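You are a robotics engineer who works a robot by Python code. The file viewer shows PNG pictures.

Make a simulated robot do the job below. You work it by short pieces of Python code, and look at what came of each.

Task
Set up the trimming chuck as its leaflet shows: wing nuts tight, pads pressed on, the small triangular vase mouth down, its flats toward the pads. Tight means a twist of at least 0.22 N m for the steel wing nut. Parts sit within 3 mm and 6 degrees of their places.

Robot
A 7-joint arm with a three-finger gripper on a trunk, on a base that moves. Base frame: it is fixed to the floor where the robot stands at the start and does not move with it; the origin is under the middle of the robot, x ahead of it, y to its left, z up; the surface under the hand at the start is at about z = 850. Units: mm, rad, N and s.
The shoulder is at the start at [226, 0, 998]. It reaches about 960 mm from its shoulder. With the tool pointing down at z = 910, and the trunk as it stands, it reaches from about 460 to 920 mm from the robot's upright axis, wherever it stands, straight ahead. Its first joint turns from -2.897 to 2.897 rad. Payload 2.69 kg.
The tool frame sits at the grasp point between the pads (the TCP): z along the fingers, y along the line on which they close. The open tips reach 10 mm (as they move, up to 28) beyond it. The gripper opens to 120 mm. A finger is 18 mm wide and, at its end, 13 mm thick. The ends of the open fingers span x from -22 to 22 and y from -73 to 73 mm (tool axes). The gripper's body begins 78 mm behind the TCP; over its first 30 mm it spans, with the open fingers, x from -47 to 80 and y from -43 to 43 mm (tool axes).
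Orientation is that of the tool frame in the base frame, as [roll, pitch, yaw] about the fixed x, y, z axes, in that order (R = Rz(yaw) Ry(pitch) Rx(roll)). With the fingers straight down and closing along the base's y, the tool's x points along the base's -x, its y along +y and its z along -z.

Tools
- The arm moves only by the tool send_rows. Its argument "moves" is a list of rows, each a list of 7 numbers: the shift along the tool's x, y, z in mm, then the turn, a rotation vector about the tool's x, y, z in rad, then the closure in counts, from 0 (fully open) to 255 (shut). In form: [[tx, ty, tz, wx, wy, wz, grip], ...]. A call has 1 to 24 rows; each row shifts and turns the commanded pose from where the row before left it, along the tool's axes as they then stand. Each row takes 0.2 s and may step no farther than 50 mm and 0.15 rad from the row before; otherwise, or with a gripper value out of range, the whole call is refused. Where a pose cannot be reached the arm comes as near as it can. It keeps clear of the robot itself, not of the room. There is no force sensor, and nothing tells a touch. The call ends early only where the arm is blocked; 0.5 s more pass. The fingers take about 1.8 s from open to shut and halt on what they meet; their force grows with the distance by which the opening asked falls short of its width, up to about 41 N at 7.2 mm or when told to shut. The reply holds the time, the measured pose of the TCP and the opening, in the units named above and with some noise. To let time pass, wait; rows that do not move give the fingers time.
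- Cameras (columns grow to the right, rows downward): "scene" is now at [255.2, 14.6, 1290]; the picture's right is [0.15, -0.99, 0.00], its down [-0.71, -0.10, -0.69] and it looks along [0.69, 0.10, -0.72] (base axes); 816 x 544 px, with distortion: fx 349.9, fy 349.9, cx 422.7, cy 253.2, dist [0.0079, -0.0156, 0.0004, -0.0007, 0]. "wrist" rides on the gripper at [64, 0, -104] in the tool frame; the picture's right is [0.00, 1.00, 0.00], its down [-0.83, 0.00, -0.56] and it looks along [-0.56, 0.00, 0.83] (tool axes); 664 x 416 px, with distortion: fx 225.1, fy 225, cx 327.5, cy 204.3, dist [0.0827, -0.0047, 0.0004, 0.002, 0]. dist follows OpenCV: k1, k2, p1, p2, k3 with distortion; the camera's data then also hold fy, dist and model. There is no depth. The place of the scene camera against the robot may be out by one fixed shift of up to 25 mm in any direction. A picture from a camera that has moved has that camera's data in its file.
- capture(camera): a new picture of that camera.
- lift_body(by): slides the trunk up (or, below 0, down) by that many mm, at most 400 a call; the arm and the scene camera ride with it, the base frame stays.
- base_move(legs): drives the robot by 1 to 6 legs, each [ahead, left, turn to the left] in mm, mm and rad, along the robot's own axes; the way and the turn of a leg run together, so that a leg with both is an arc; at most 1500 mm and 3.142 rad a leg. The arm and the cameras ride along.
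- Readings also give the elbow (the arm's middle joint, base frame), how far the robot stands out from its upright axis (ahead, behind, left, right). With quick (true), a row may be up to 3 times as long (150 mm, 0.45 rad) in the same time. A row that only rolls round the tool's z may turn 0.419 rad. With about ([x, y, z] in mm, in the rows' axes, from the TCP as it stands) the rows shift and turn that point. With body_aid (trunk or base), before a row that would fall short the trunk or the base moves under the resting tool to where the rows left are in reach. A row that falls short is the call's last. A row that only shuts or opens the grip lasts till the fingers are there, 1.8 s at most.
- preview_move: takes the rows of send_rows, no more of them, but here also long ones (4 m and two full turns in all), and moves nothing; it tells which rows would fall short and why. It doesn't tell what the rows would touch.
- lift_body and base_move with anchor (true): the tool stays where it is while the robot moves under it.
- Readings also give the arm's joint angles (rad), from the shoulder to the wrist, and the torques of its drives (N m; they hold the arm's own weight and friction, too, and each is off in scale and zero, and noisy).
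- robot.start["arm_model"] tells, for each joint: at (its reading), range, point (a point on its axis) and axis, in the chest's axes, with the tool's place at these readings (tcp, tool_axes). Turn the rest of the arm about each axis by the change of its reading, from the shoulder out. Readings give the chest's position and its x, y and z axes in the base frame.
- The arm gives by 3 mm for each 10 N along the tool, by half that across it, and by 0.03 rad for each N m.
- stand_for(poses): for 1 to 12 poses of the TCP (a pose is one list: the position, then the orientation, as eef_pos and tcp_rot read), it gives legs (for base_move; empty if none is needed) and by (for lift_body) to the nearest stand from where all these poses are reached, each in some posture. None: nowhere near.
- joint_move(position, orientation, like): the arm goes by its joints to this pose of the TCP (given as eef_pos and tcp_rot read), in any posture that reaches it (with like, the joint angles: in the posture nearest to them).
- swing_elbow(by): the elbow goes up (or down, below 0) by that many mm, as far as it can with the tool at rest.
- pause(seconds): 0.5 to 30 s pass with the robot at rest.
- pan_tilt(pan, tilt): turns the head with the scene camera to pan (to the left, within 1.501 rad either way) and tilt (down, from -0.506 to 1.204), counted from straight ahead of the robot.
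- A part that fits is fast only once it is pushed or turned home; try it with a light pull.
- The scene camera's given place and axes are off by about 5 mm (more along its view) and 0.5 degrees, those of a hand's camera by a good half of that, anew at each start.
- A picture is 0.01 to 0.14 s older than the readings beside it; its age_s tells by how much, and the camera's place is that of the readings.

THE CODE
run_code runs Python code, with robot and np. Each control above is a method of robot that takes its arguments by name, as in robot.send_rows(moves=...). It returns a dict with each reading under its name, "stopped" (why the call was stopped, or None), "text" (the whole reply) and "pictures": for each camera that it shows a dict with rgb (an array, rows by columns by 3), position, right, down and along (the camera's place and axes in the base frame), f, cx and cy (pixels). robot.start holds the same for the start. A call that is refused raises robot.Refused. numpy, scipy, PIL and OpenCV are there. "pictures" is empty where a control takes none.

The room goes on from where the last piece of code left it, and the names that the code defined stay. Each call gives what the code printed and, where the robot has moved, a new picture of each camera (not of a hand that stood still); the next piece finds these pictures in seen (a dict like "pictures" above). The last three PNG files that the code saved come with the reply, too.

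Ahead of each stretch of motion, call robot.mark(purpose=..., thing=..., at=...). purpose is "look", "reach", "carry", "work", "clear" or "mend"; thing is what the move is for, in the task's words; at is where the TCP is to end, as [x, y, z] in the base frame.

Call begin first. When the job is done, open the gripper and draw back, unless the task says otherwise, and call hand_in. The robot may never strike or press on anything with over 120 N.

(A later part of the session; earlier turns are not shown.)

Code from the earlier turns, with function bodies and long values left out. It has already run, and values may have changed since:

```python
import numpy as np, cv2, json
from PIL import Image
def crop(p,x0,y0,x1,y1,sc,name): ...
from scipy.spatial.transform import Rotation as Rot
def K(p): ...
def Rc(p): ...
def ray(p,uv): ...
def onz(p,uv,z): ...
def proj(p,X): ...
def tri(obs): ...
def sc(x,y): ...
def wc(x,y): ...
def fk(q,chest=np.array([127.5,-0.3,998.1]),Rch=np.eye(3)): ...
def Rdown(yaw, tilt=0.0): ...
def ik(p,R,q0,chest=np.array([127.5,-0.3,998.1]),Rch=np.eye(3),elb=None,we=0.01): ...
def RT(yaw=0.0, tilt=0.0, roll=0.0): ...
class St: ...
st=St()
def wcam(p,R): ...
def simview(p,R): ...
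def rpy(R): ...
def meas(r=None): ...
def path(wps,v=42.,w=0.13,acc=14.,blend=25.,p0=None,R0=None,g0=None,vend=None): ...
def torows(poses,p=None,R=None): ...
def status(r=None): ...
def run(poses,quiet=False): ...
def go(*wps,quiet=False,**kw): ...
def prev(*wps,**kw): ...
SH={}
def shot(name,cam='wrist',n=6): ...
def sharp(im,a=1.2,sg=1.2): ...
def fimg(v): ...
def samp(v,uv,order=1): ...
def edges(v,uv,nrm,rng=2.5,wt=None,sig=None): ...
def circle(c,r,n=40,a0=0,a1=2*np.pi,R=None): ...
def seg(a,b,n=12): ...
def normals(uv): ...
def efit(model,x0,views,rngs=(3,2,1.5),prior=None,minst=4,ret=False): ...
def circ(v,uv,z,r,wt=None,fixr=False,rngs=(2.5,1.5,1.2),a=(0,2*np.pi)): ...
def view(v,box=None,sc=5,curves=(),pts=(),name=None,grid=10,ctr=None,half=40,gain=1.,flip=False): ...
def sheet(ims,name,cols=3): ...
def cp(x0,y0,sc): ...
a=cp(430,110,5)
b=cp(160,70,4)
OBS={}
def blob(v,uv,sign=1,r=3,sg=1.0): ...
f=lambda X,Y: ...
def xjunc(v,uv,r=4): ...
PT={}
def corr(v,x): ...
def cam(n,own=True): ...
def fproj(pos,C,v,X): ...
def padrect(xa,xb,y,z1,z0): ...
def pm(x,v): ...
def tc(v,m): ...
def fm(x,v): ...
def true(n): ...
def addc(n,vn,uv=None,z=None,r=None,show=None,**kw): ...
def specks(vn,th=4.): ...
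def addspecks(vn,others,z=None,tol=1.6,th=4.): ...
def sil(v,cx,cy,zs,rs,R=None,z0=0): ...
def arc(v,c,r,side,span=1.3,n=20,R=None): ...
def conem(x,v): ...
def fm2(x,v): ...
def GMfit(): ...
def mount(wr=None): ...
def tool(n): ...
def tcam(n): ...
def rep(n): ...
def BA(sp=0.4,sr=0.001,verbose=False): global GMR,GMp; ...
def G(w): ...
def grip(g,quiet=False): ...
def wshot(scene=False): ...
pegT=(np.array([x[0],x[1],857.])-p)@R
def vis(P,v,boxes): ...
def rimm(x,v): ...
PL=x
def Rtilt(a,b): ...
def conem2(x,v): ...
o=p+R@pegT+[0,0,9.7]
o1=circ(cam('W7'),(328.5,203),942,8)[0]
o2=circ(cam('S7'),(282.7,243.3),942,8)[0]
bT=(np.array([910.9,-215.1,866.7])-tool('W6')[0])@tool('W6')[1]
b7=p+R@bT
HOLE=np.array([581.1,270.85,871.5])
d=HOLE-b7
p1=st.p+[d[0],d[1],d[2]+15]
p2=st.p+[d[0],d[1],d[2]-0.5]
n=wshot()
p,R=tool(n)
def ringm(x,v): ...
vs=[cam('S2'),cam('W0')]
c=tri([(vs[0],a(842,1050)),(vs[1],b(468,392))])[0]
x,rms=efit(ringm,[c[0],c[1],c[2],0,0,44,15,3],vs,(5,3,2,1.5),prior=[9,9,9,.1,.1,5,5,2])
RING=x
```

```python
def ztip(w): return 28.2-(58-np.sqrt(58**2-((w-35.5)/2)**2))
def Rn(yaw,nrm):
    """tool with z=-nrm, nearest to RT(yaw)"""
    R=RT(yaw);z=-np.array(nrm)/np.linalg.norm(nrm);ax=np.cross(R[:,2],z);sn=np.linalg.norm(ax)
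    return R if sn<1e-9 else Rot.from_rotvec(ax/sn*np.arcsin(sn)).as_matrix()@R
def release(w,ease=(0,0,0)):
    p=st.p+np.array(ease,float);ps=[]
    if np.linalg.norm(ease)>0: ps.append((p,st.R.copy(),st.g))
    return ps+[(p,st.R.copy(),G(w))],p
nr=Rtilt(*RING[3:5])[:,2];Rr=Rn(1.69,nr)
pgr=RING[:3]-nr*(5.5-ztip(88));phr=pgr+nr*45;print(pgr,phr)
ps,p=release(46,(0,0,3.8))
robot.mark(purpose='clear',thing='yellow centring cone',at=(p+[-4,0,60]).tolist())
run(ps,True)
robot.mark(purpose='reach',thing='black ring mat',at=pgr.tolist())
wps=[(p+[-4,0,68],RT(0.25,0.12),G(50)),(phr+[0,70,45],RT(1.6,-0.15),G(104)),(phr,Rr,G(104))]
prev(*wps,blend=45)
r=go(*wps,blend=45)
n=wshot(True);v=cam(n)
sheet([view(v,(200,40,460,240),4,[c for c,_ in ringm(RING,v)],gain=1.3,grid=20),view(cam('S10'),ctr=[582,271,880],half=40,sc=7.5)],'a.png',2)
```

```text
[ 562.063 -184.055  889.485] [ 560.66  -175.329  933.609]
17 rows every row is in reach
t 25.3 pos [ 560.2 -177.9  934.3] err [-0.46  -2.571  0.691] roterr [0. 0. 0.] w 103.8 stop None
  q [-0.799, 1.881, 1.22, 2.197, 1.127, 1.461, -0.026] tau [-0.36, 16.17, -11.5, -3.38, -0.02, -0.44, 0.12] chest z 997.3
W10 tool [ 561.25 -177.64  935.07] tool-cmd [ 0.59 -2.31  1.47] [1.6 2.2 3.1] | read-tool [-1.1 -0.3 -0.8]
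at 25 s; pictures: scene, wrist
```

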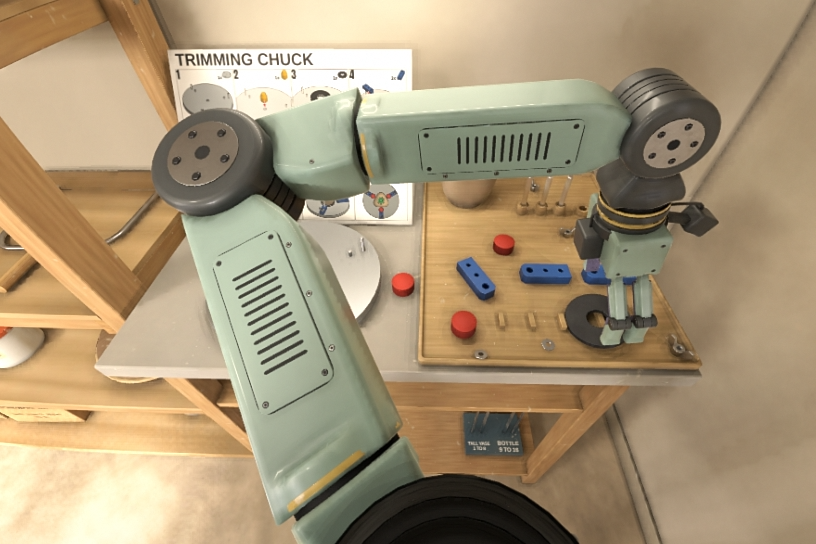

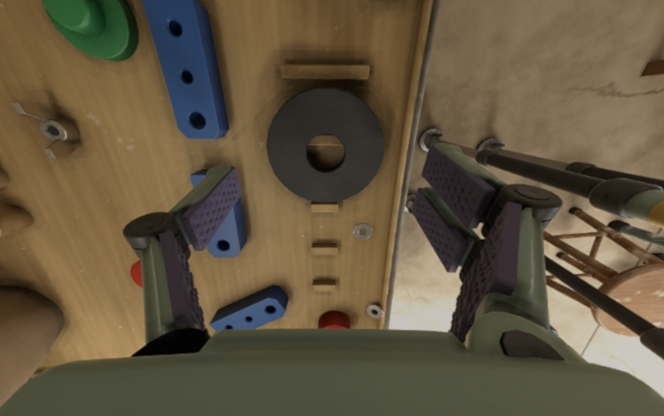

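```python
import itertools;_c=itertools.count()
def fn(): return 'p%03d.png'%next(_c)
ims=[]
for k in ['C1','C2','C3','B1','A1','w2','w1']: addc(k,'W10',show=ims)
addspecks('W10',['W0','W1','W3','S2'],tol=2.0)
BA()
vs=[cam('S2'),cam('W0'),cam('W10')]
x,rms=efit(ringm,RING,vs,(3,2,1.5),prior=[9,9,9,.1,.1,5,5,2]);print(x,rms);RING=x
rep('W10');p,R=tool('W10');print('ring in tool',(x[:3]-p)@R,R.T@Rtilt(*x[3:5])[:,2],PT['s1'])
v=vs[2]
sheet([view(v,(240,50,420,230),5,[c for c,_ in ringm(RING,v)],gain=1.5,grid=20),view(cam('W10'),(0,85,100,185),9,gain=1.5)],fn(),2)
sheet(ims,fn(),7)
```

```text
C1 W10 [197.18 120.34] [-3.4 -1.2] r 5.29 rms 0.3
C2 W10 [186.95  76.84] [-3.9 -1.9] r 3.42 rms 0.26
C3 W10 [175.11  28.19] [-4.  -2.1] r 3.62 rms 0.3
B1 W10 [222.98 245.1 ] [-2.4 -0.4] r 5.33 rms 0.23
A1 W10 [270.04 309.16] [-1.7 -0. ] r 5.09 rms 0.1
w2 W10 [362.3  231.67] [-1.3  0.1] r 8.87 rms 0.35
w1 W10 [375.91 310.7 ] [ 0.2 -0.6] r 9.83 rms 0.58
W10 30 specks, 18 tied
cost 83.6 dof 168 scene [-4.443 -1.749 -9.068] [3.705 0.601 4.637]
wrist [-0.938 -0.707  3.44 ] [-4.324  3.133 -0.114] sd [0.348 0.444 0.496] [1.272 0.954 0.96 ] mount [  62.74    -1.209 -100.   ] [  61.891   -0.928 -100.205]
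S2 31 [-0.01 -0.02  0.01] [ 0. -0.  0.] rms 0.19 []
S7 7 [ 0.01  0.02 -0.01] [-0.  0.  0.] rms 0.05 []
W0 25 [-0.58  0.52  0.1 ] [-1.1 -1.2 -0.3] rms 0.18 []
W1 21 [-0.03 -0.38  0.16] [1.  0.2 0.1] rms 0.31 [('s45', [0.3, -1.0])]
W10 25 [0.22 0.03 0.16] [-0.1 -0.3  0.5] rms 0.15 []
W2 4 [-0.01 -0.06 -0.01] [ 0.1 -0.   0.1] rms 0.2 []
W3 19 [ 0.44  0.3  -0.48] [-0.4  1.1  0.1] rms 0.2 [('s49', [1.0, 0.0])]
W4 2 [-0.23 -0.27 -0.03] [ 0.3 -0.2 -0.2] rms 0.14 []
W7 2 [0.31 0.23 0.3 ] [-0.3  0.7 -0.2] rms 0.11 []
[ 564.293 -187.182  870.841   -0.22    -0.04    44.402   14.831    0.6  ] 0.6249311767890879
W10 tool [ 560.49 -177.04  934.72] tool-cmd [-0.17 -1.72  1.11] [1.6 1.8 2.2] | read-tool [-0.3 -0.9 -0.4]
ring in tool [-2.104 -2.135 64.721] [-0.028  0.007 -1.   ] [ 560.074 -116.834  856.819]
at 25 s; pictures: p000.png, p001.png
```

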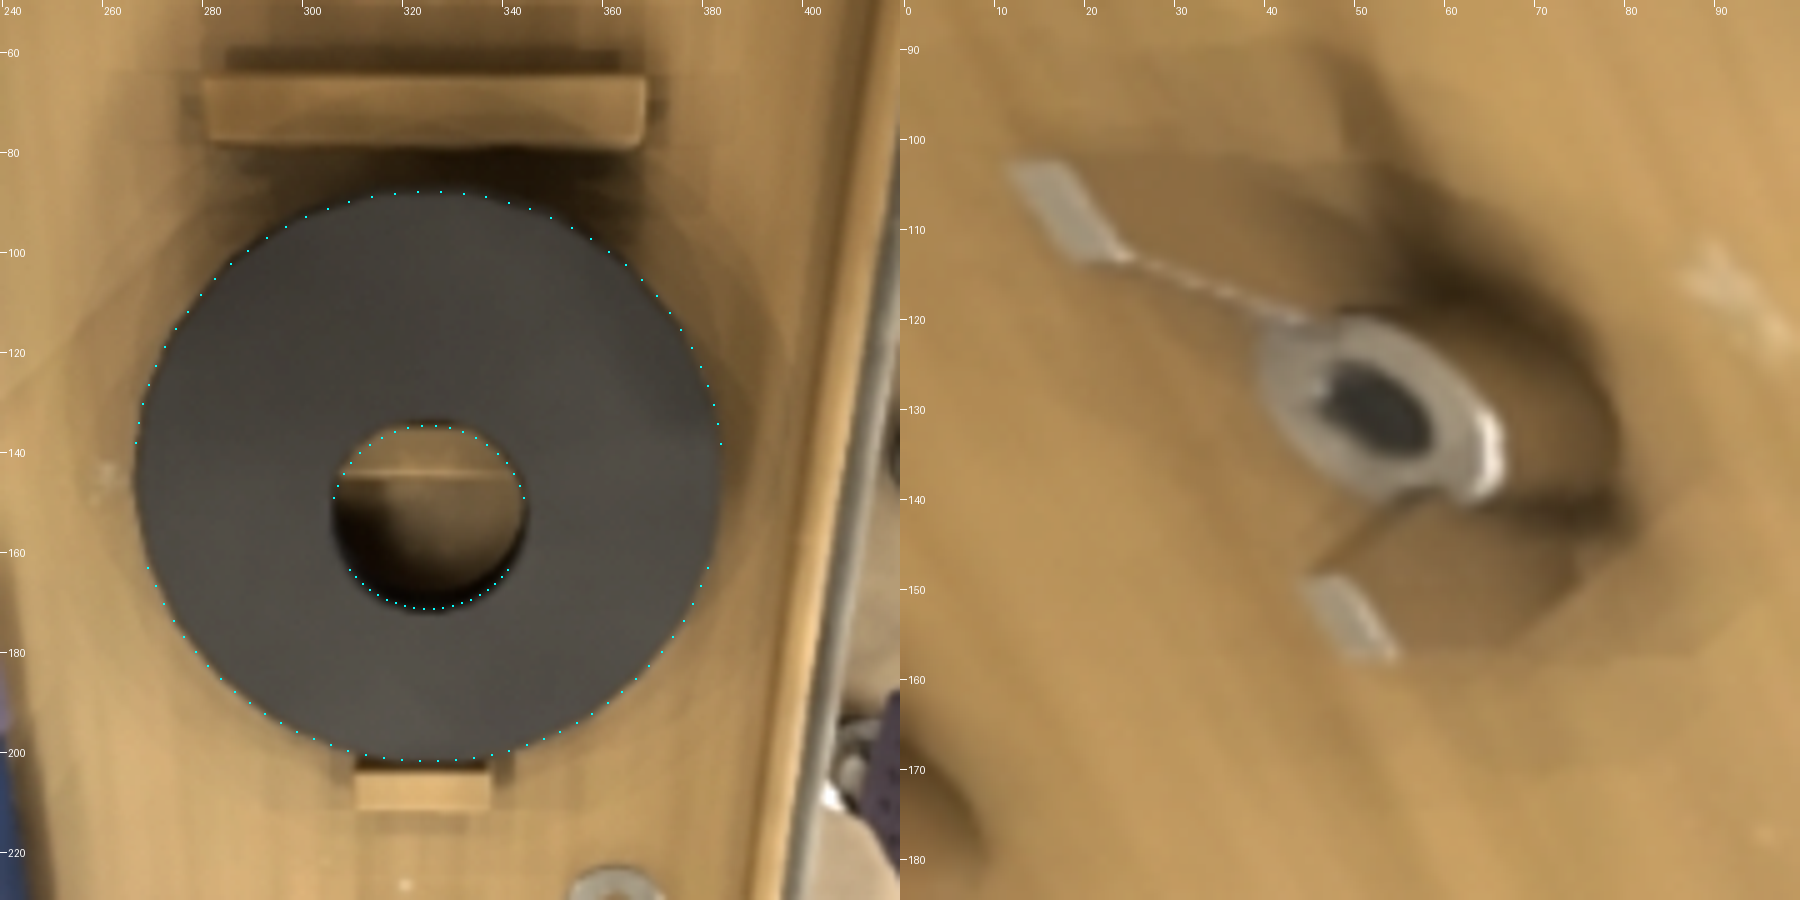

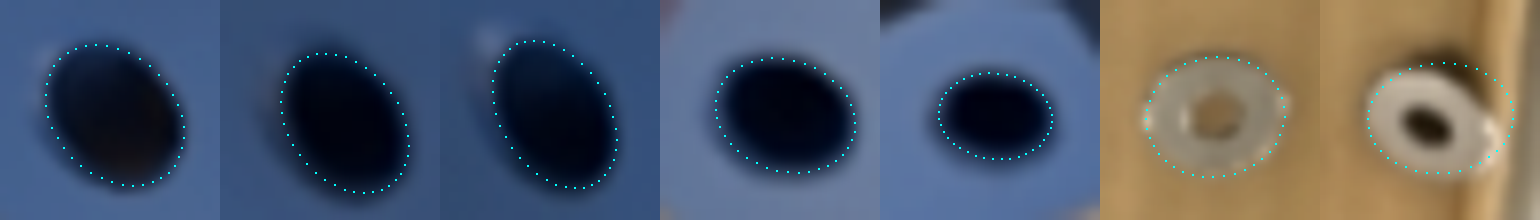

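```python
del OBS['w1']['W10'];OBS['w1']={'S2':OBS['w1']['S2']}
def ringm(x,v):
    cx,cy,z,ta,tb,ro,ri,th=x;R=Rtilt(ta,tb);o=np.array([cx,cy,z]);n=R[:,2]
    out=[(arc(v,o,ro,'far',1.5,40,R),None),(arc(v,o,ri,'near',1.3,20,R),None)]
    if v['nm'] in('S2','W0'): out+=[(arc(v,o-n*th,ro,'near',1.2,40,R),None),(arc(v,o-n*th,ri,'far',0.9,12,R),None)]
    else: out+=[(arc(v,o,ro,'near',1.4,30,R),None)]
    return out
x,rms=efit(ringm,[563.5,-187,872.5,-.21,-.03,44,14.5,4],vs,(3,2,1.5,1.2),prior=[9,9,9,.1,.1,5,5,2]);print(x,rms);RING=x
print('ring in tool',(x[:3]-p)@R,R.T@Rtilt(*x[3:5])[:,2]);n_=Rtilt(*x[3:5])[:,2];print('lowest bottom z',x[2]-x[7]*n_[2]-x[5]*np.hypot(*n_[:2]))
sheet([view(v,ctr=x[:3],half=h,sc=300/h,curves=[c for c,_ in ringm(x,v)],gain=1.6) for v,h in zip(vs,(42,42,70))],fn())
```

```text
Traceback (most recent call last):
  File "code29", line 9, in <module>
    x,rms=efit(ringm,[563.5,-187,872.5,-.21,-.03,44,14.5,4],vs,(3,2,1.5,1.2),prior=[9,9,9,.1,.1,5,5,2]);print(x,rms);RING=x
          ~~~~^^^^^^^^^^^^^^^^^^^^^^^^^^^^^^^^^^^^^^^^^^^^^^^^^^^^^^^^^^^^^^^^^^^^^^^^^^^^^^^^^^^^^^^^^
  File "code10", line 44, in efit
    for P,wt in model(x,vv):
                ~~~~~^^^^^^
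  File "code29", line 6, in ringm
    if v['nm'] in('S2','W0'): out+=[(arc(v,o-n*th,ro,'near',1.2,40,R),None),(arc(v,o-n*th,ri,'far',0.9,12,R),None)]
       ~^^^^^^
KeyError: 'nm'
at 25 s; pictures: none, as the robot has not moved
```

```python
_shot=shot
def shot(name,cam='wrist',n=6):
    d=_shot(name,cam,n);d['nm']=name;return d
for n in SH: SH[n]['nm']=n
vs=[cam('S2'),cam('W0'),cam('W10')]
x,rms=efit(ringm,[563.5,-187,872.5,-.21,-.03,44,14.5,4],vs,(3,2,1.5,1.2),prior=[9,9,9,.1,.1,5,5,2]);print(x,rms);RING=x
print('ring in tool',(x[:3]-p)@R,R.T@Rtilt(*x[3:5])[:,2]);n_=Rtilt(*x[3:5])[:,2];print('lowest bottom z',x[2]-x[7]*n_[2]-x[5]*np.hypot(*n_[:2]))
sheet([view(v,ctr=x[:3],half=h,sc=250/h,curves=[c for c,_ in ringm(x,v)],gain=1.6) for v,h in zip(vs,(42,42,70))],fn())
```

```text
[ 564.549 -187.673  872.031   -0.195   -0.021   43.859   14.615    6.713] 0.35957510179107677
ring in tool [-1.363 -2.337 63.655] [ 0.    -0.009 -1.   ]
lowest bottom z 856.9157841925536
at 25 s; pictures: p002.png
```

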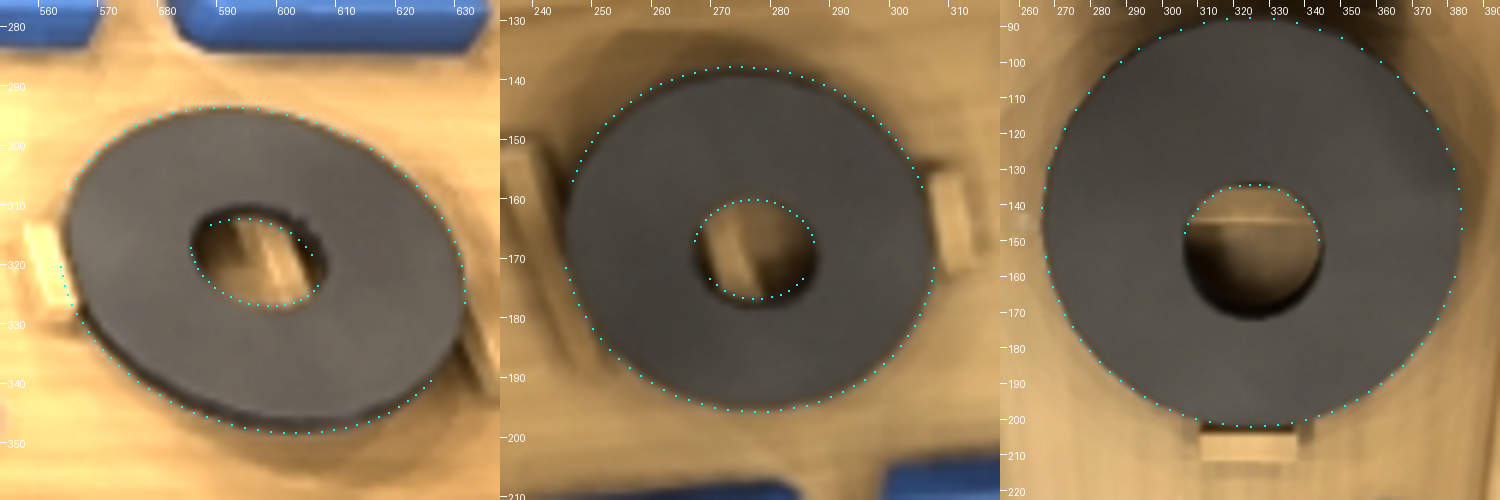

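```python
def tmove(d): return st.p+st.R@np.array(d,float)
pg=tmove([-1.36,-2.34,47.4]);robot.mark(purpose='reach',thing='black ring mat',at=pg.tolist())
r=go((pg,None,G(97)),v=18,acc=8)
n=wshot();v=cam(n)
x,rms=efit(ringm,RING,[v],(3,2,1.5,1.2),prior=[9,9,9,.001,.001,.01,.01,.01]);p,R=tool(n);print(x,rms,'ring in tool',(x[:3]-p)@R,(RING[:3]-p)@R)
view(v,(190,70,470,260),4,[c for c,_ in ringm(RING,v)],gain=1.5,grid=20,name=fn())
```

```text
t 26.9 pos [ 561.7 -184.4  888.5] err [-2.603 -1.484  1.617] roterr [0.    0.001 0.   ] w 97.4 stop None
  q [-0.777, 1.841, 1.33, 2.238, 1.227, 1.389, -0.049] tau [-0.52, 17.67, -12.3, -2.99, -0.11, -0.35, 0.1] chest z 997.3
W11 tool [ 563.54 -183.04  888.1 ] tool-cmd [-0.76 -0.12  1.22] [4.7 3.9 0.9] | read-tool [-1.8 -1.4  0.4]
[ 564.64  -187.569  871.863   -0.193   -0.02    43.858   14.619    6.713] 0.43615951004696485 ring in tool [ 1.438 -0.47  16.828] [ 1.56  -0.368 16.679]
at 27 s; pictures: scene, wrist, p003.png
```

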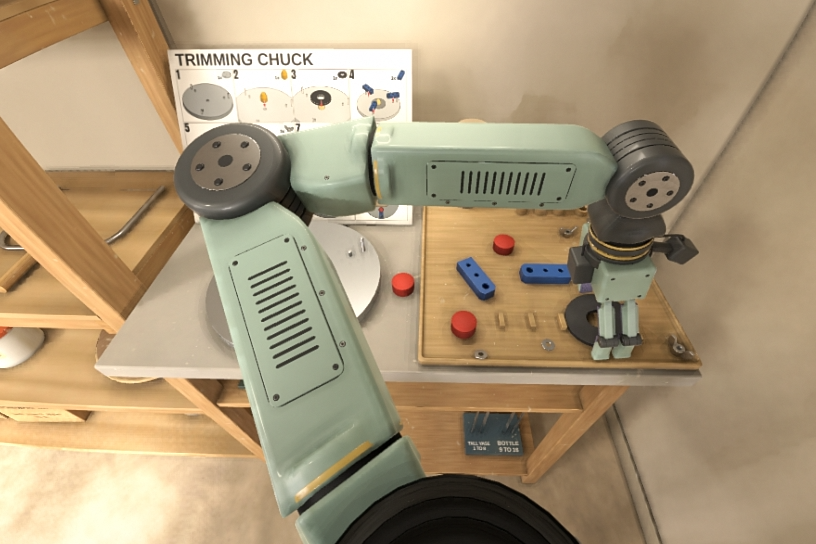

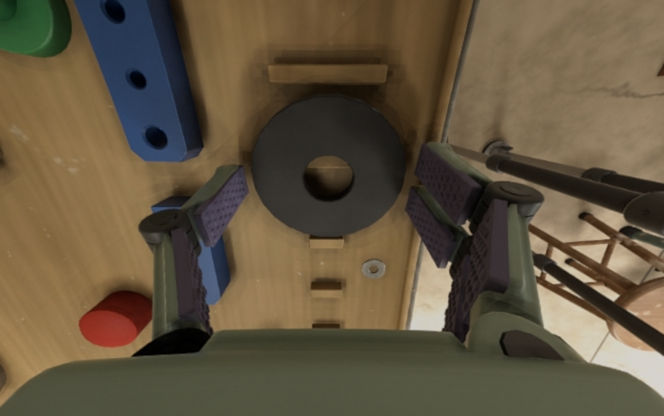

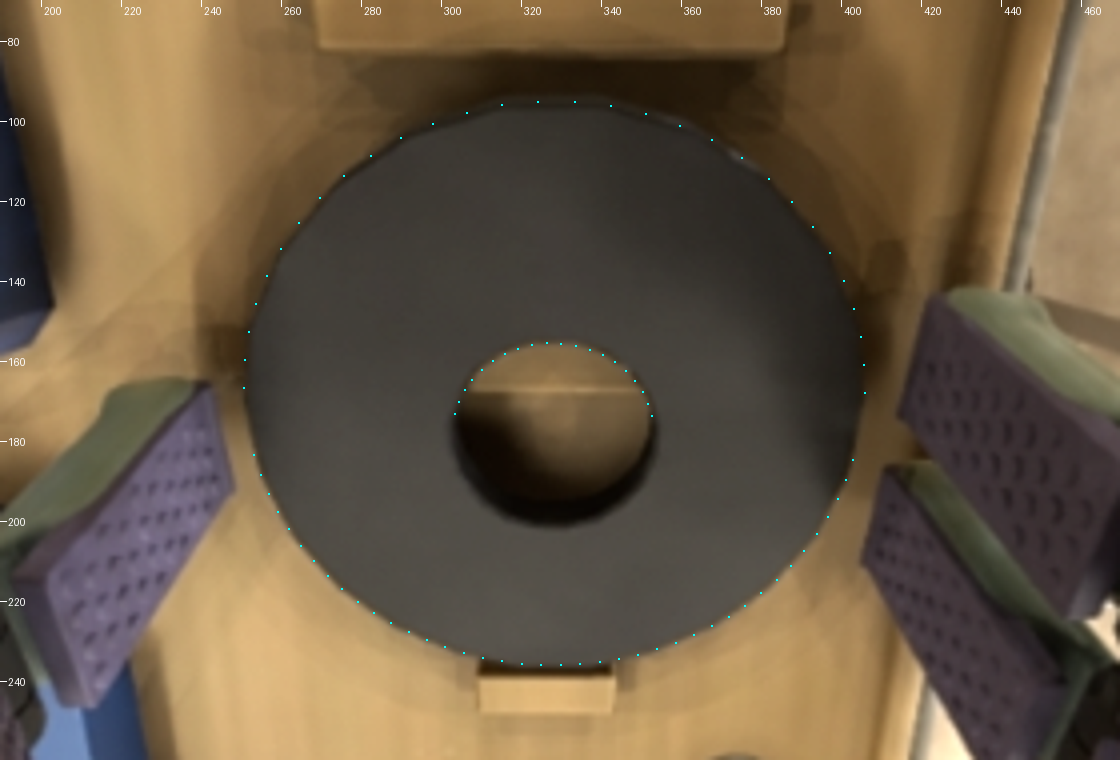

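```python
r=grip(G(82));n=wshot();v=cam(n)
x,rms=efit(ringm,RING,[v],(3,2,1.5,1.2),prior=[9,9,9,.1,.1,.01,.01,.01]);p,R=tool(n);rT=(x[:3]-p)@R;print(x,rms,'ring in tool',rT,R.T@Rtilt(*x[3:5])[:,2])
assert 84<r['gripper_width']<90
Rh=RT(1.69);ph=np.array([581.1,270.85,921])-Rh@rT
robot.mark(purpose='carry',thing='black ring mat',at=(ph-[0,0,43]).tolist())
r=go((st.p+[0,12,70],None),(ph+[0,-70,35],Rh),(ph,Rh),blend=45)
n=wshot(True);v=cam(n);p,R=tool(n);x0=np.r_[p+R@rT,0,0,RING[5:]]
x,rms=efit(ringm,x0,[v],(3,2,1.5,1.2),prior=[9,9,9,.1,.1,.01,.01,.01]);print(x0[:3],x,rms,'ring in tool',(x[:3]-p)@R,R.T@Rtilt(*x[3:5])[:,2])
cv=[c for c,_ in ringm(x,v)]+[circle(HOLE+[0,0,33],8),circle(HOLE,133,300)]
sheet([view(v,(190,70,470,260),4,cv,gain=1.3,grid=20),view(cam('S'+n[1:]),ctr=[582,271,890],half=50,sc=7,curves=cv)],fn(),2)
```

```text
t 28.0 pos [ 561.7 -184.3  888.8] err [-2.603 -1.384  1.917] roterr [-0.002  0.003  0.002] w 87.2 stop None
  q [-0.777, 1.841, 1.33, 2.238, 1.225, 1.391, -0.047] tau [-0.2, 16.35, -11.89, -2.97, -0.07, -0.39, 0.09] chest z 997.3
W12 tool [ 563.57 -182.98  888.39] tool-cmd [-0.73 -0.06  1.51] [4.4 4.5 1.1] | read-tool [-1.9 -1.3  0.4]
[ 564.234 -187.662  871.671   -0.175   -0.02    43.861   14.611    6.713] 0.37347457938463346 ring in tool [ 1.444 -0.027 17.318] [ 0.017 -0.005 -1.   ]
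t 31.5 pos [582.  273.  938.9] err [1.098 0.719 0.582] roterr [ 0.001 -0.005  0.004] w 87.2 stop None
  q [-1.644, 1.831, 1.292, 1.881, 1.234, 1.745, 1.145] tau [-0.26, 21.76, -13.88, -2.18, -0.04, 0.06, 0.13] chest z 997.8
W13 tool [582.82 272.64 938.55] tool-cmd [1.91 0.36 0.23] [ 1.7 -1.   1.5] | read-tool [-0.8  0.4  0.4]
[583.034 271.241 921.226] [582.996 271.314 920.665   0.03    0.004  43.861  14.61    6.713] 0.3460995830890629 ring in tool [ 1.368  0.002 17.879] [ 0.028 -0.002 -1.   ]
at 31 s; pictures: scene, wrist
```

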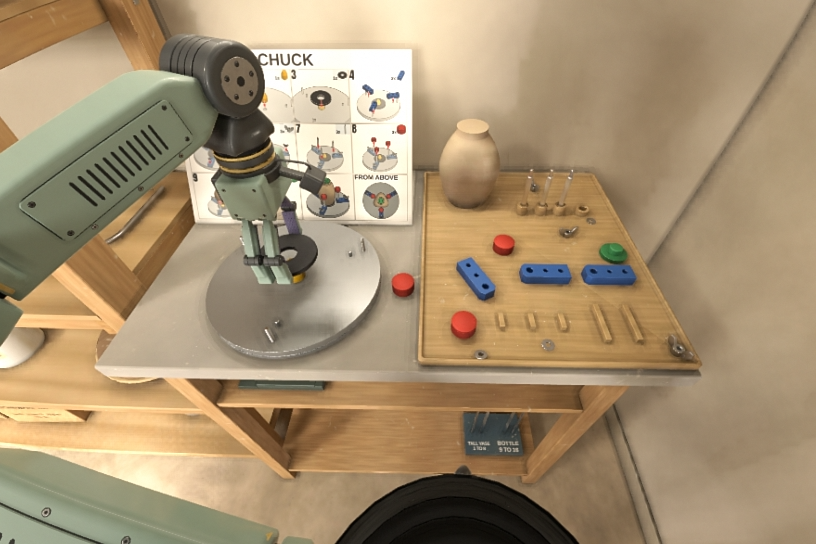

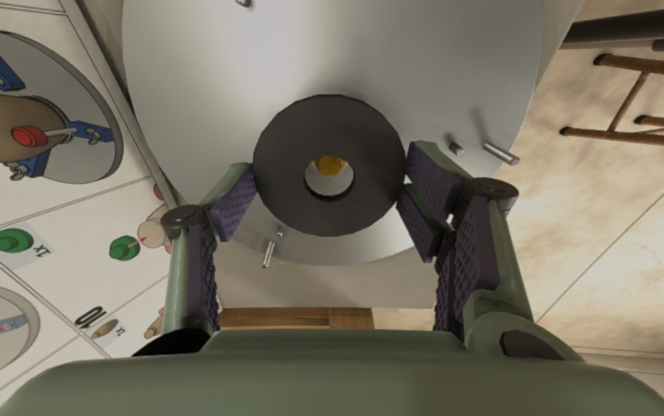

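```python
_sheet=sheet
def sheet(ims,name=None,cols=3):
    name=name or fn();_sheet(ims,name,cols);im=Image.open(name)
    if max(im.size)>1800: k=1800/max(im.size);im.resize((int(im.width*k),int(im.height*k)),Image.LANCZOS).save(name)
SPAN={'S2':[(-1.2,1.6),(1.7,2.6)],'S7':[(-1.2,0.2),(1.5,2.6)],'W7':[(-2.35,-1.0),(-0.7,-0.45),(1.3,2.7)],'W1':[(-2.6,0.8),(1.7,2.5)],'W8':[(-2.1,-1.0),(1.3,2.4)],'W13':[(-0.6,0.7),(1.25,2.0),(3.1,3.9)]}
def rimm(x,v): return [(circle(x[:3],x[3],int((b_-a_)*25),a_,b_),None) for a_,b_ in SPAN[v['nm']]]
for n in SPAN: print(n,efit(rimm,PL,[cam(n)],(3,2,1.5),prior=[9,9,.001,9]))
x,rms=efit(rimm,PL,[cam(n) for n in SPAN if n[0]=='W'],(3,2,1.5));print(x,rms)
v=cam('W13');TH=np.radians([186.8,-53.2,66.8])
def uvec(t): return np.array([np.cos(t),np.sin(t),0.])
def post(v,c,r,h):
    (A,B),_=sil(v,c[0],c[1],c[2]+np.linspace(0,h,12),np.full(12,r));return [A,B,circle(np.array(c)+[0,0,h],r,24),arc(v,c,r,'near',1.5,12)]
def chuckc(v,c=HOLE,th=TH):
    o=[]
    for t in th: o+=post(v,c+uvec(t)*116,3,28)+post(v,c+uvec(t)*92,3,9)
    return o
sheet([view(v,(300,140,360,200),10,[circle(HOLE+[0,0,33],8)],gain=1.2),view(v,(440,125,530,185),10,chuckc(v)),view(v,(245,215,305,275),10,chuckc(v))],None,2)
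```

```text
S2 (array([581.434, 271.63 , 871.704, 133.207]), np.float64(0.5039257110899992))
S7 (array([582.115, 271.912, 871.704, 133.006]), np.float64(0.4573279390145351))
W7 (array([581.455, 271.409, 871.704, 132.818]), np.float64(0.1631929726086439))
W1 (array([581.64 , 271.967, 871.704, 133.298]), np.float64(0.18444121626399362))
W8 (array([581.777, 271.573, 871.704, 132.751]), np.float64(0.26992965849725475))
W13 (array([582.569, 269.946, 871.704, 132.264]), np.float64(0.305127393092904))
[582.053 271.659 871.063 133.387] 0.515920034226355
at 31 s; pictures: p005.png
```

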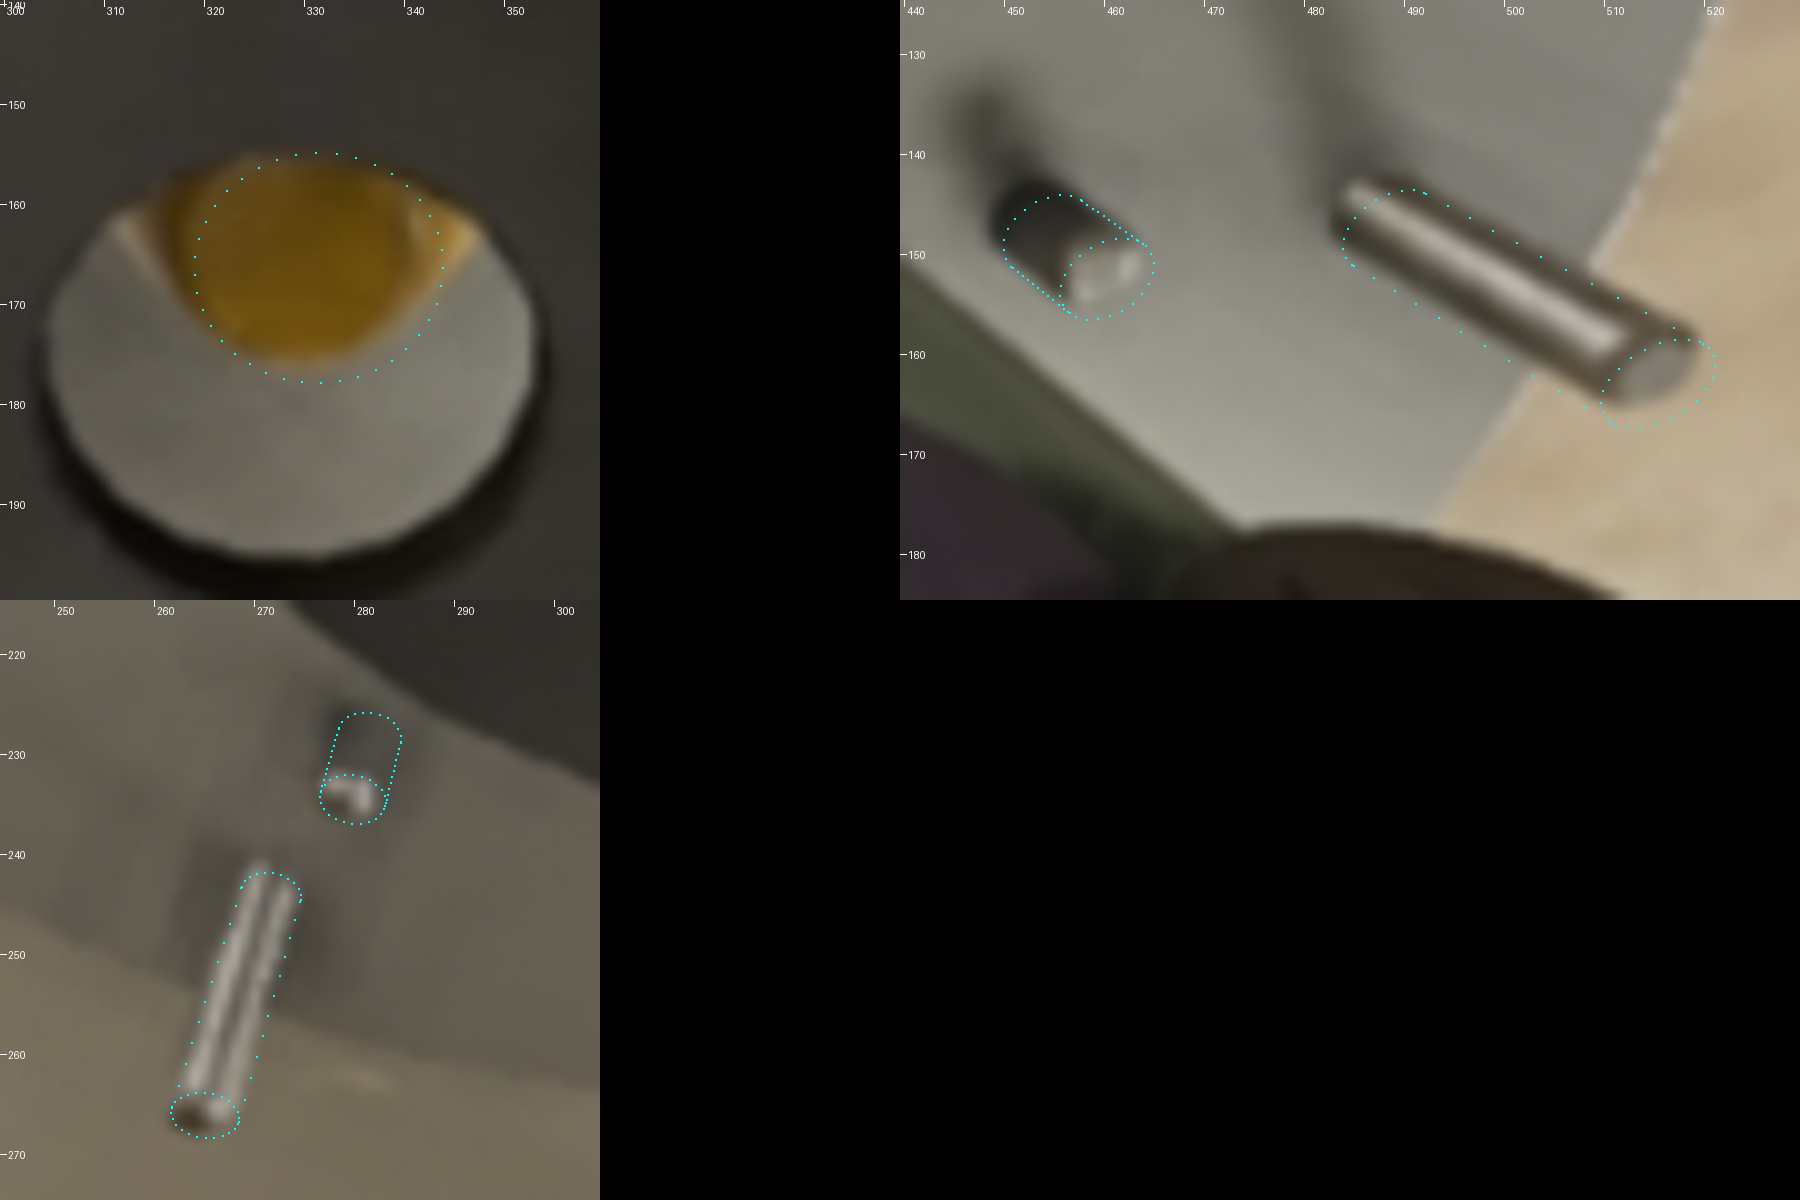

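```python
p1=st.p+[-0.5,-1.2,-18];p2=st.p+[-0.5,-1.2,-44.5]
r=go((p1,None,None,14),(p2,None,None,6),acc=6,blend=3)
n=wshot(True);v=cam(n);p,R=tool(n);x0=np.r_[p+R@[1.4,0,17.7],0,0,RING[5:]]
x,rms=efit(ringm,x0,[v],(3,2,1.5,1.2),prior=[9,9,9,.1,.1,.01,.01,.01]);print(x0[:3],x,rms,'ring in tool',(x[:3]-p)@R,R.T@Rtilt(*x[3:5])[:,2])
sheet([view(v,(220,70,440,260),4,gain=1.3,grid=20),view(cam('S'+n[1:]),ctr=[582,271,880],half=50,sc=7)],None,2)
```

```text
t 33.3 pos [581.  270.8 895.9] err [ 0.598 -0.281  2.082] roterr [ 0.003 -0.004  0.004] w 87.2 stop None
  q [-1.655, 1.777, 1.358, 1.943, 1.302, 1.686, 1.122] tau [0.48, 19.58, -12.1, -1.86, -1.07, 0.12, 0.14] chest z 997.8
W14 tool [581.   271.18 895.08] tool-cmd [0.6  0.1  1.26] [ 2.3 -1.8  4.5] | read-tool [-0.  -0.4  0.8]
[581.209 269.83  877.375] [580.922 269.613 877.595   0.024  -0.01   43.861  14.611   6.713] 0.3835323180509728 ring in tool [ 1.579  0.312 17.479] [ 0.021  0.011 -1.   ]
at 33 s; pictures: scene, wrist, p006.png
```

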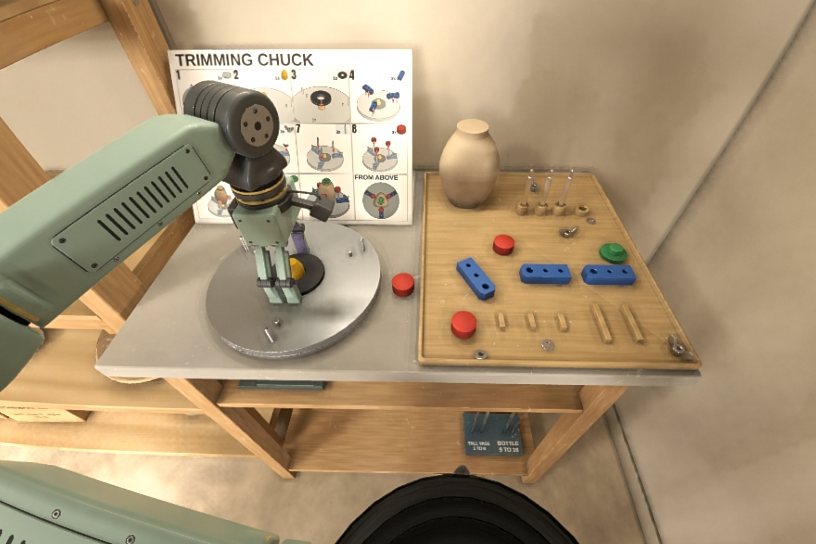

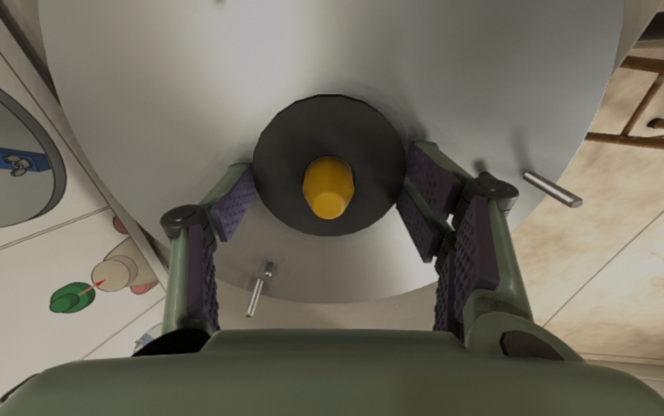

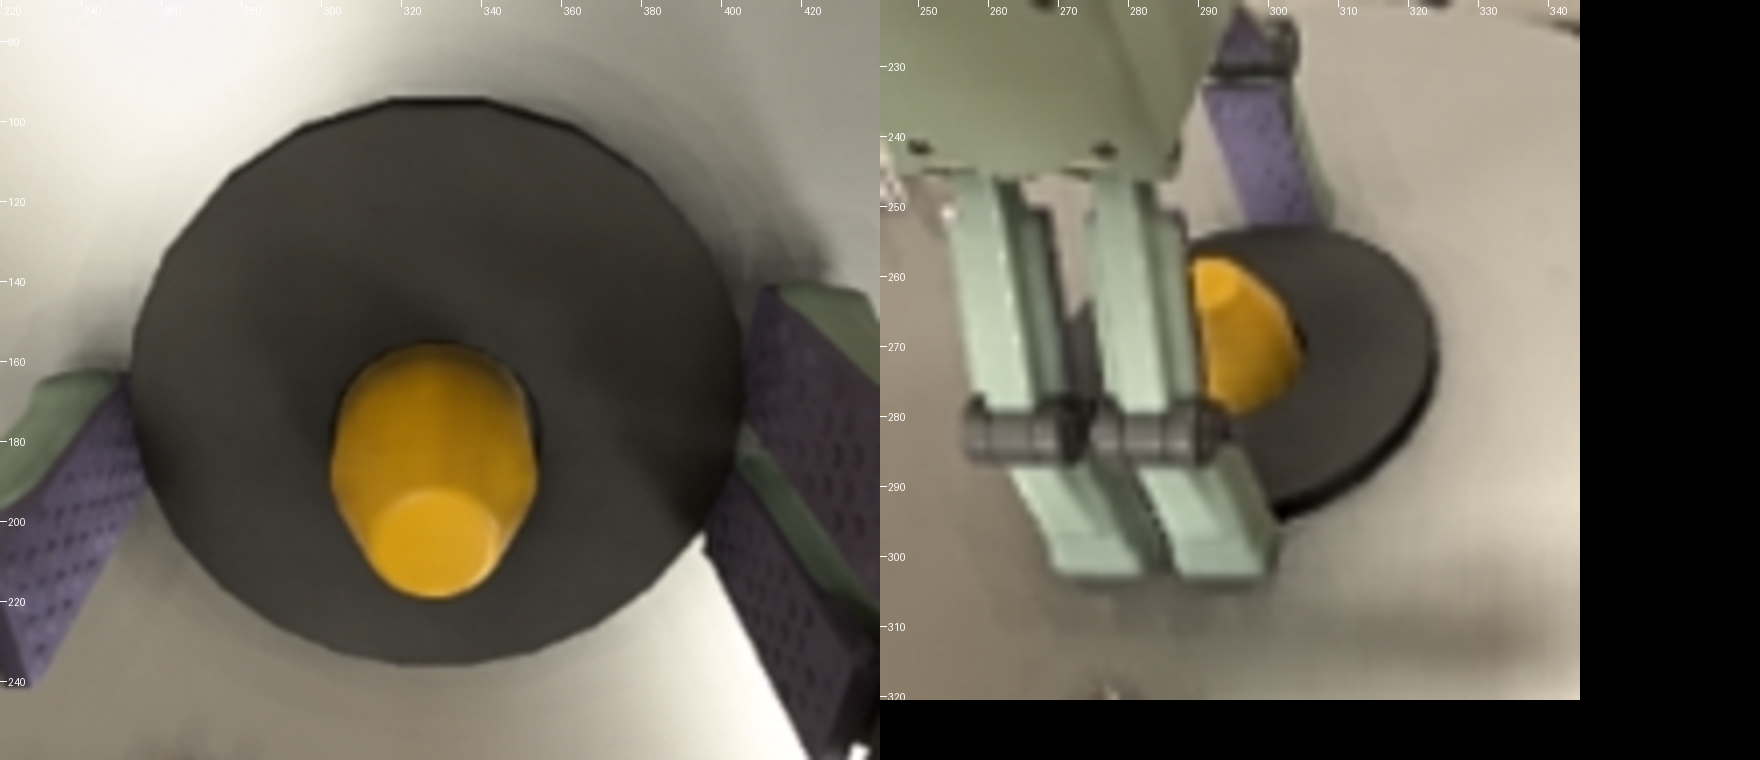

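```python
for k in ['C1','C2','B1','w2','p2']: addc(k,'W11') if k!='B1' else None
addspecks('W11',['W10','W0','W1','W3','S2'],tol=1.5)
BA()
def Rz(t): return Rot.from_euler('z',t).as_matrix()
BD=np.array([38.,37,12.5,6,18,25.3,24,5.1,3.2,3.35]) # inner len, outer len, half width, chamfer, height, big hole, stud hole, radii
def blockc(v,o,R,D=None,sides=True):
    """o: top centre of the middle hole; R: x toward the stud hole"""
    li,lo,hw,ch,h,d1,d3,r1,r2,r3=BD if D is None else D
    poly=np.array([[lo,-hw,0],[lo,hw,0],[-li+ch,hw,0],[-li,hw-ch,0],[-li,-hw+ch,0],[-li+ch,-hw,0]]);C=R.T@(v['position']-o);out=[]
    for i in range(6):
        A,B=poly[i],poly[(i+1)%6];d=(B-A);L=np.linalg.norm(d);d/=L;nn=np.array([d[1],-d[0],0]);m=max(4,int(L/2.5))
        facing=(C-A)@nn>0
        if not facing: out.append((o+seg(A+d*1.5,B-d*1.5,m)@R.T,None))
        elif sides: out.append((o+(seg(A+d*1.5,B-d*1.5,m)-[0,0,h])@R.T,None))
    for u,r in((-d1,r1),(0,r2),(d3,r3)): out.append((circle(o+R[:,0]*u,r,24,R=R),None))
    return out
def bpose(k):
    d=PT[k+'3']-PT[k+'1'];return np.r_[PT[k+'2'],np.arctan2(d[1],d[0])]
def bm(x,v): return blockc(v,x[:3],Rz(x[3]),x[4:])
vs=[cam(n) for n in['S2','W0','W10','W11']]
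x,rms=efit(bm,np.r_[bpose('C'),BD],vs,(4,3,2,1.5),prior=[3,3,3,.1]+[3]*10);print(x,rms);xC=x
vsA=[cam(n) for n in['S2','W0','W1']]
xA,rms=efit(bm,np.r_[bpose('A'),x[4:]],vsA,(3,2,1.5),prior=[3,3,3,.1]+[3]*10);print(xA,rms)
sheet([view(vs[2],(130,0,250,150),5,[c for c,_ in bm(x,vs[2])],gain=1.4),view(vsA[2],(90,100,190,190),7,[c for c,_ in bm(xA,vsA[2])],gain=1.4)],None,2)
```

```text
C1 W11 [156.15 137.18] [ 1.1 -0.3] r 5.12 rms 0.35
C2 W11 [137.8   79.21] [1.8 0.3] r 3.33 rms 0.18
w2 W11 [373.38 269.11] [-0.3 -0.2] r 8.74 rms 0.25
p2 W11 [108.   329.04] [-0.  0.] r 17.9 rms 0.52
W11 28 specks, 17 tied
cost 106.1 dof 209 scene [-4.569 -1.94  -9.285] [3.322 0.591 4.956]
wrist [-0.74  -0.533  3.319] [-3.519  2.949 -0.394] sd [0.309 0.401 0.474] [1.139 0.896 0.935] mount [  62.746   -1.245 -100.   ] [  61.975   -1.178 -100.191]
S2 30 [-0.01 -0.01  0.01] [ 0. -0.  0.] rms 0.19 []
S7 7 [ 0.01  0.01 -0.02] [-0.  0.  0.] rms 0.06 []
W0 24 [-0.61  0.53  0.09] [-1.2 -1.2 -0.1] rms 0.16 []
W1 21 [-0.01 -0.43  0.22] [0.8 0.2 0.4] rms 0.32 [('s45', [0.2, -1.1])]
W10 26 [ 0.22 -0.04  0.44] [-0.7 -0.3  0.6] rms 0.12 []
W11 21 [-0.04  0.15 -0.35] [ 0.7 -0.  -0.6] rms 0.13 []
W2 4 [-0.   -0.04 -0.  ] [ 0.1 -0.   0.1] rms 0.2 []
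W3 23 [ 0.41  0.31 -0.5 ] [-0.3  1.  -0. ] rms 0.28 [('s49', [1.4, 0.0]), ('s58', [-0.1, 1.0])]
W4 2 [-0.28 -0.3  -0.02] [ 0.3 -0.3 -0.3] rms 0.15 []
W7 2 [0.34 0.19 0.32] [-0.3  0.7 -0.1] rms 0.1 []
Traceback (most recent call last):
  File "code35", line 22, in <module>
    x,rms=efit(bm,np.r_[bpose('C'),BD],vs,(4,3,2,1.5),prior=[3,3,3,.1]+[3]*10);print(x,rms);xC=x
          ~~~~^^^^^^^^^^^^^^^^^^^^^^^^^^^^^^^^^^^^^^^^^^^^^^^^^^^^^^^^^^^^^^^^
  File "code10", line 57, in efit
    o=least_squares(res,x,loss='soft_l1',f_scale=0.25,x_scale='jac',diff_step=None);x=o.x
  File "code10", line 54, in res
    for (P,wt),(e,n,w) in zip(model(x,vv),dd): o.append(((proj(vv,P)-e)*n).sum(1)*w)
                                                          ~~~~~~~~~~^~
ValueError: operands could not be broadcast together with shapes (33,2) (10,2)
at 33 s; pictures: none, as the robot has not moved
```

```python
def blockc(v,o,R,D=None,sides=True):
    li,lo,hw,ch,h,d1,d3,r1,r2,r3=BD if D is None else D
    poly=np.array([[lo,-hw,0],[lo,hw,0],[-li+ch,hw,0],[-li,hw-ch,0],[-li,-hw+ch,0],[-li+ch,-hw,0]]);C=R.T@(v['position']-o);out=[]
    for i,m in enumerate([10,26,4,6,4,26]):
        A,B=poly[i],poly[(i+1)%6];d=(B-A);L=np.linalg.norm(d);d/=L;nn=np.array([d[1],-d[0],0])
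        facing=(C-A)@nn>0
        out.append((o+(seg(A+d*1.5,B-d*1.5,m)-[0,0,h*facing*sides])@R.T,None))
    for u,r in((-d1,r1),(0,r2),(d3,r3)): out.append((circle(o+R[:,0]*u,r,24,R=R),None))
    return out
x,rms=efit(bm,np.r_[bpose('C'),BD],vs,(4,3,2,1.5),prior=[3,3,3,.1]+[3]*10);print(x,rms);xC=x
vsA=[cam(n) for n in['S2','W0','W1']]
xA,rms=efit(bm,np.r_[bpose('A'),x[4:]],vsA,(3,2,1.5),prior=[3,3,3,.1]+[3]*10);print(xA,rms)
sheet([view(vs[2],(130,0,250,150),5,[c for c,_ in bm(x,vs[2])],gain=1.4),view(vsA[2],(90,100,190,190),7,[c for c,_ in bm(xA,vsA[2])],gain=1.4)],None,2)
```

```text
[ 658.61  -223.762  873.405   -1.45    37.811   38.736   14.325    5.593   15.892   25.576   24.084    5.205    3.384    3.586] 0.31259613075323767
[620.47  -13.06  874.048   0.612  38.05   37.927  14.093   5.374  16.545  25.295  24.14    5.015   3.117   3.334] 0.14213727003546106
at 33 s; pictures: p007.png
```

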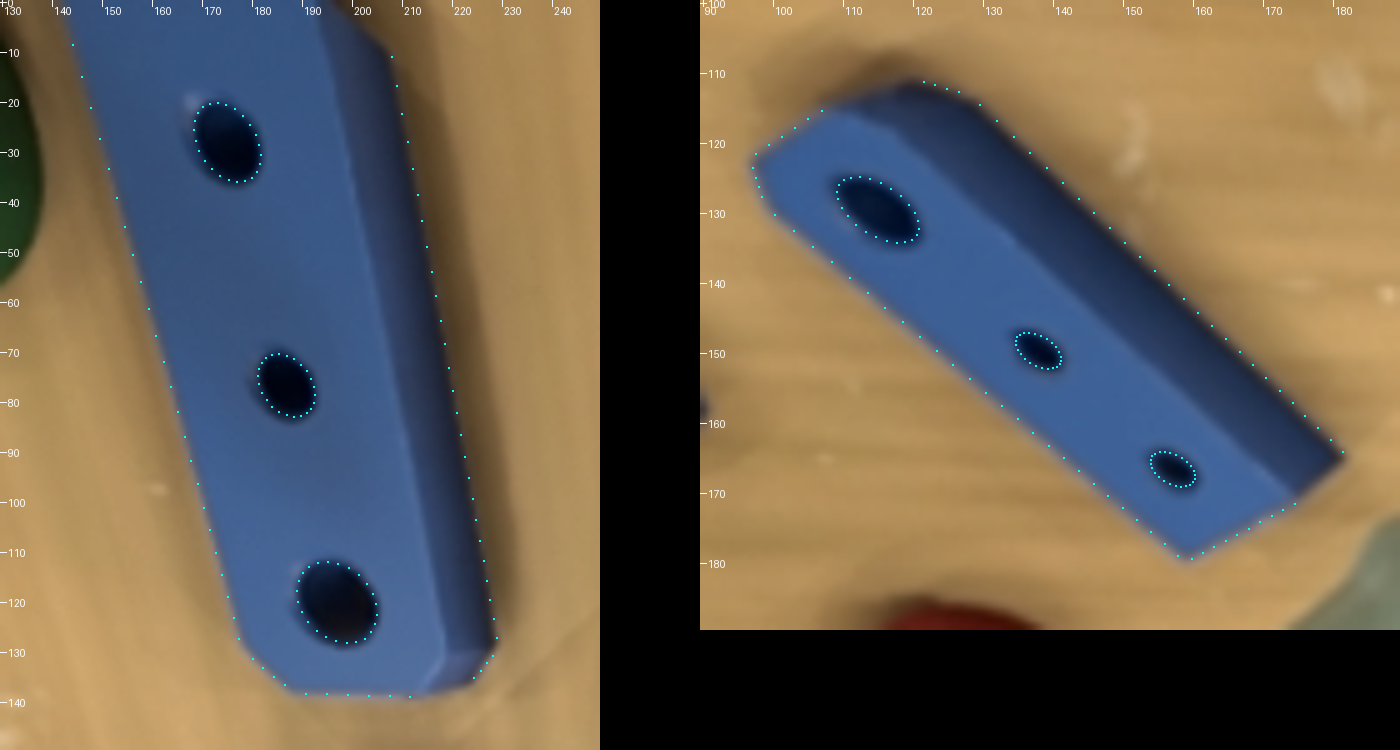

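```python
BD=np.array([38.,38.1,14.1,5.4,16.7,25.3,24.05,5.1,3.25,3.45])
SPAN['W14']=[(-1.2,0.5),(1.3,1.95),(3.2,4.3)]
POSTS={'W1':'s0 p0 s1 p1','W7':'s1 p1','W8':'s1 p1','W13':'s0 p0 s2 p2','W14':'s0 s2 p2','S2':'s0 s1 s2 p0 p1 p2'}
CH=np.array([581.7,271.3,871.3,133,np.radians(186.8),116,92,28,9,3.,3.])
def ppos(kind,i,ch=None):
    ch=CH if ch is None else ch
    return ch[:3]+uvec(ch[4]+i*2*np.pi/3)*(ch[5] if kind=='s' else ch[6])
def postm(v,c,r,h):
    (A,B),_=sil(v,c[0],c[1],c[2]+np.linspace(1,h-1,max(4,int(12 if h>15 else 4))),np.full(12 if h>15 else 4,r))
    return [(A,None),(B,None),(arc(v,c+[0,0,h],r,'far',1.2,8),None),(arc(v,c,r,'near',1.2,8),None)]
def chm(ch,v):
    o=[(circle(ch[:3],ch[3],int((b_-a_)*20),a_,b_),None) for a_,b_ in SPAN.get(v['nm'],[])]
    for k in POSTS.get(v['nm'],'').split():
        o+=postm(v,ppos(k[0],int(k[1]),ch),ch[9] if k[0]=='s' else ch[10],ch[7] if k[0]=='s' else ch[8])
    return o
def chfit(names,rngs=(3,2,1.5,1.2),pri=None):
    base=[cam(n,False) for n in names];x0=np.r_[CH,np.zeros(6*len(names))]
    Vs=[(lambda x,k=k:corr(base[k],x[11+6*k:17+6*k])) for k in range(len(names))]
    prior=list(pri or [3,3,3,2,.03,2,2,3,2,.5,.5])
    for n in names: prior+=[.25]*3+[.0006]*3
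    x,rms=efit(lambda x,v:chm(x[:11],v),x0,Vs,rngs,prior=prior)
    return x,rms,[V(x) for V in Vs]
names=['W1','W7','W8','W13','W14','S2']
x,rms,vv=chfit(names);print(x[:11],np.degrees(x[4]),rms);print(np.c_[x[11:].reshape(-1,6)[:,:3],1000*x[11:].reshape(-1,6)[:,3:]])
ims=[]
for v in vv[:5]:
    for i in sorted({int(k[1]) for k in POSTS[v['nm']].split()}):
        ims.append(view(v,ctr=ppos('s',i,x)*0.7+ppos('p',i,x)*0.3+[0,0,9],half=40,sc=5.5,curves=[c for c,_ in chm(x[:11],v)],grid=0))
sheet(ims,None,4);xch=x
```

```text
[581.762 271.198 871.419 133.136   3.267 115.928  91.993  28.265   5.226   2.755   2.93 ] 187.18564542965086 0.4210785769897533
[[-0.182 -1.117  0.333 -1.021 -0.611 -3.153]
 [ 0.282  0.237  0.359 -0.023  0.238 -2.072]
 [-0.264 -0.201 -0.103  0.32  -0.505 -0.376]
 [ 0.273  0.441  0.053 -2.593  0.197  0.107]
 [-0.6    0.059 -0.775 -1.914 -0.343  0.355]
 [-0.007 -0.012 -0.074  0.334  0.795 -0.019]]
at 33 s; pictures: p008.png
```

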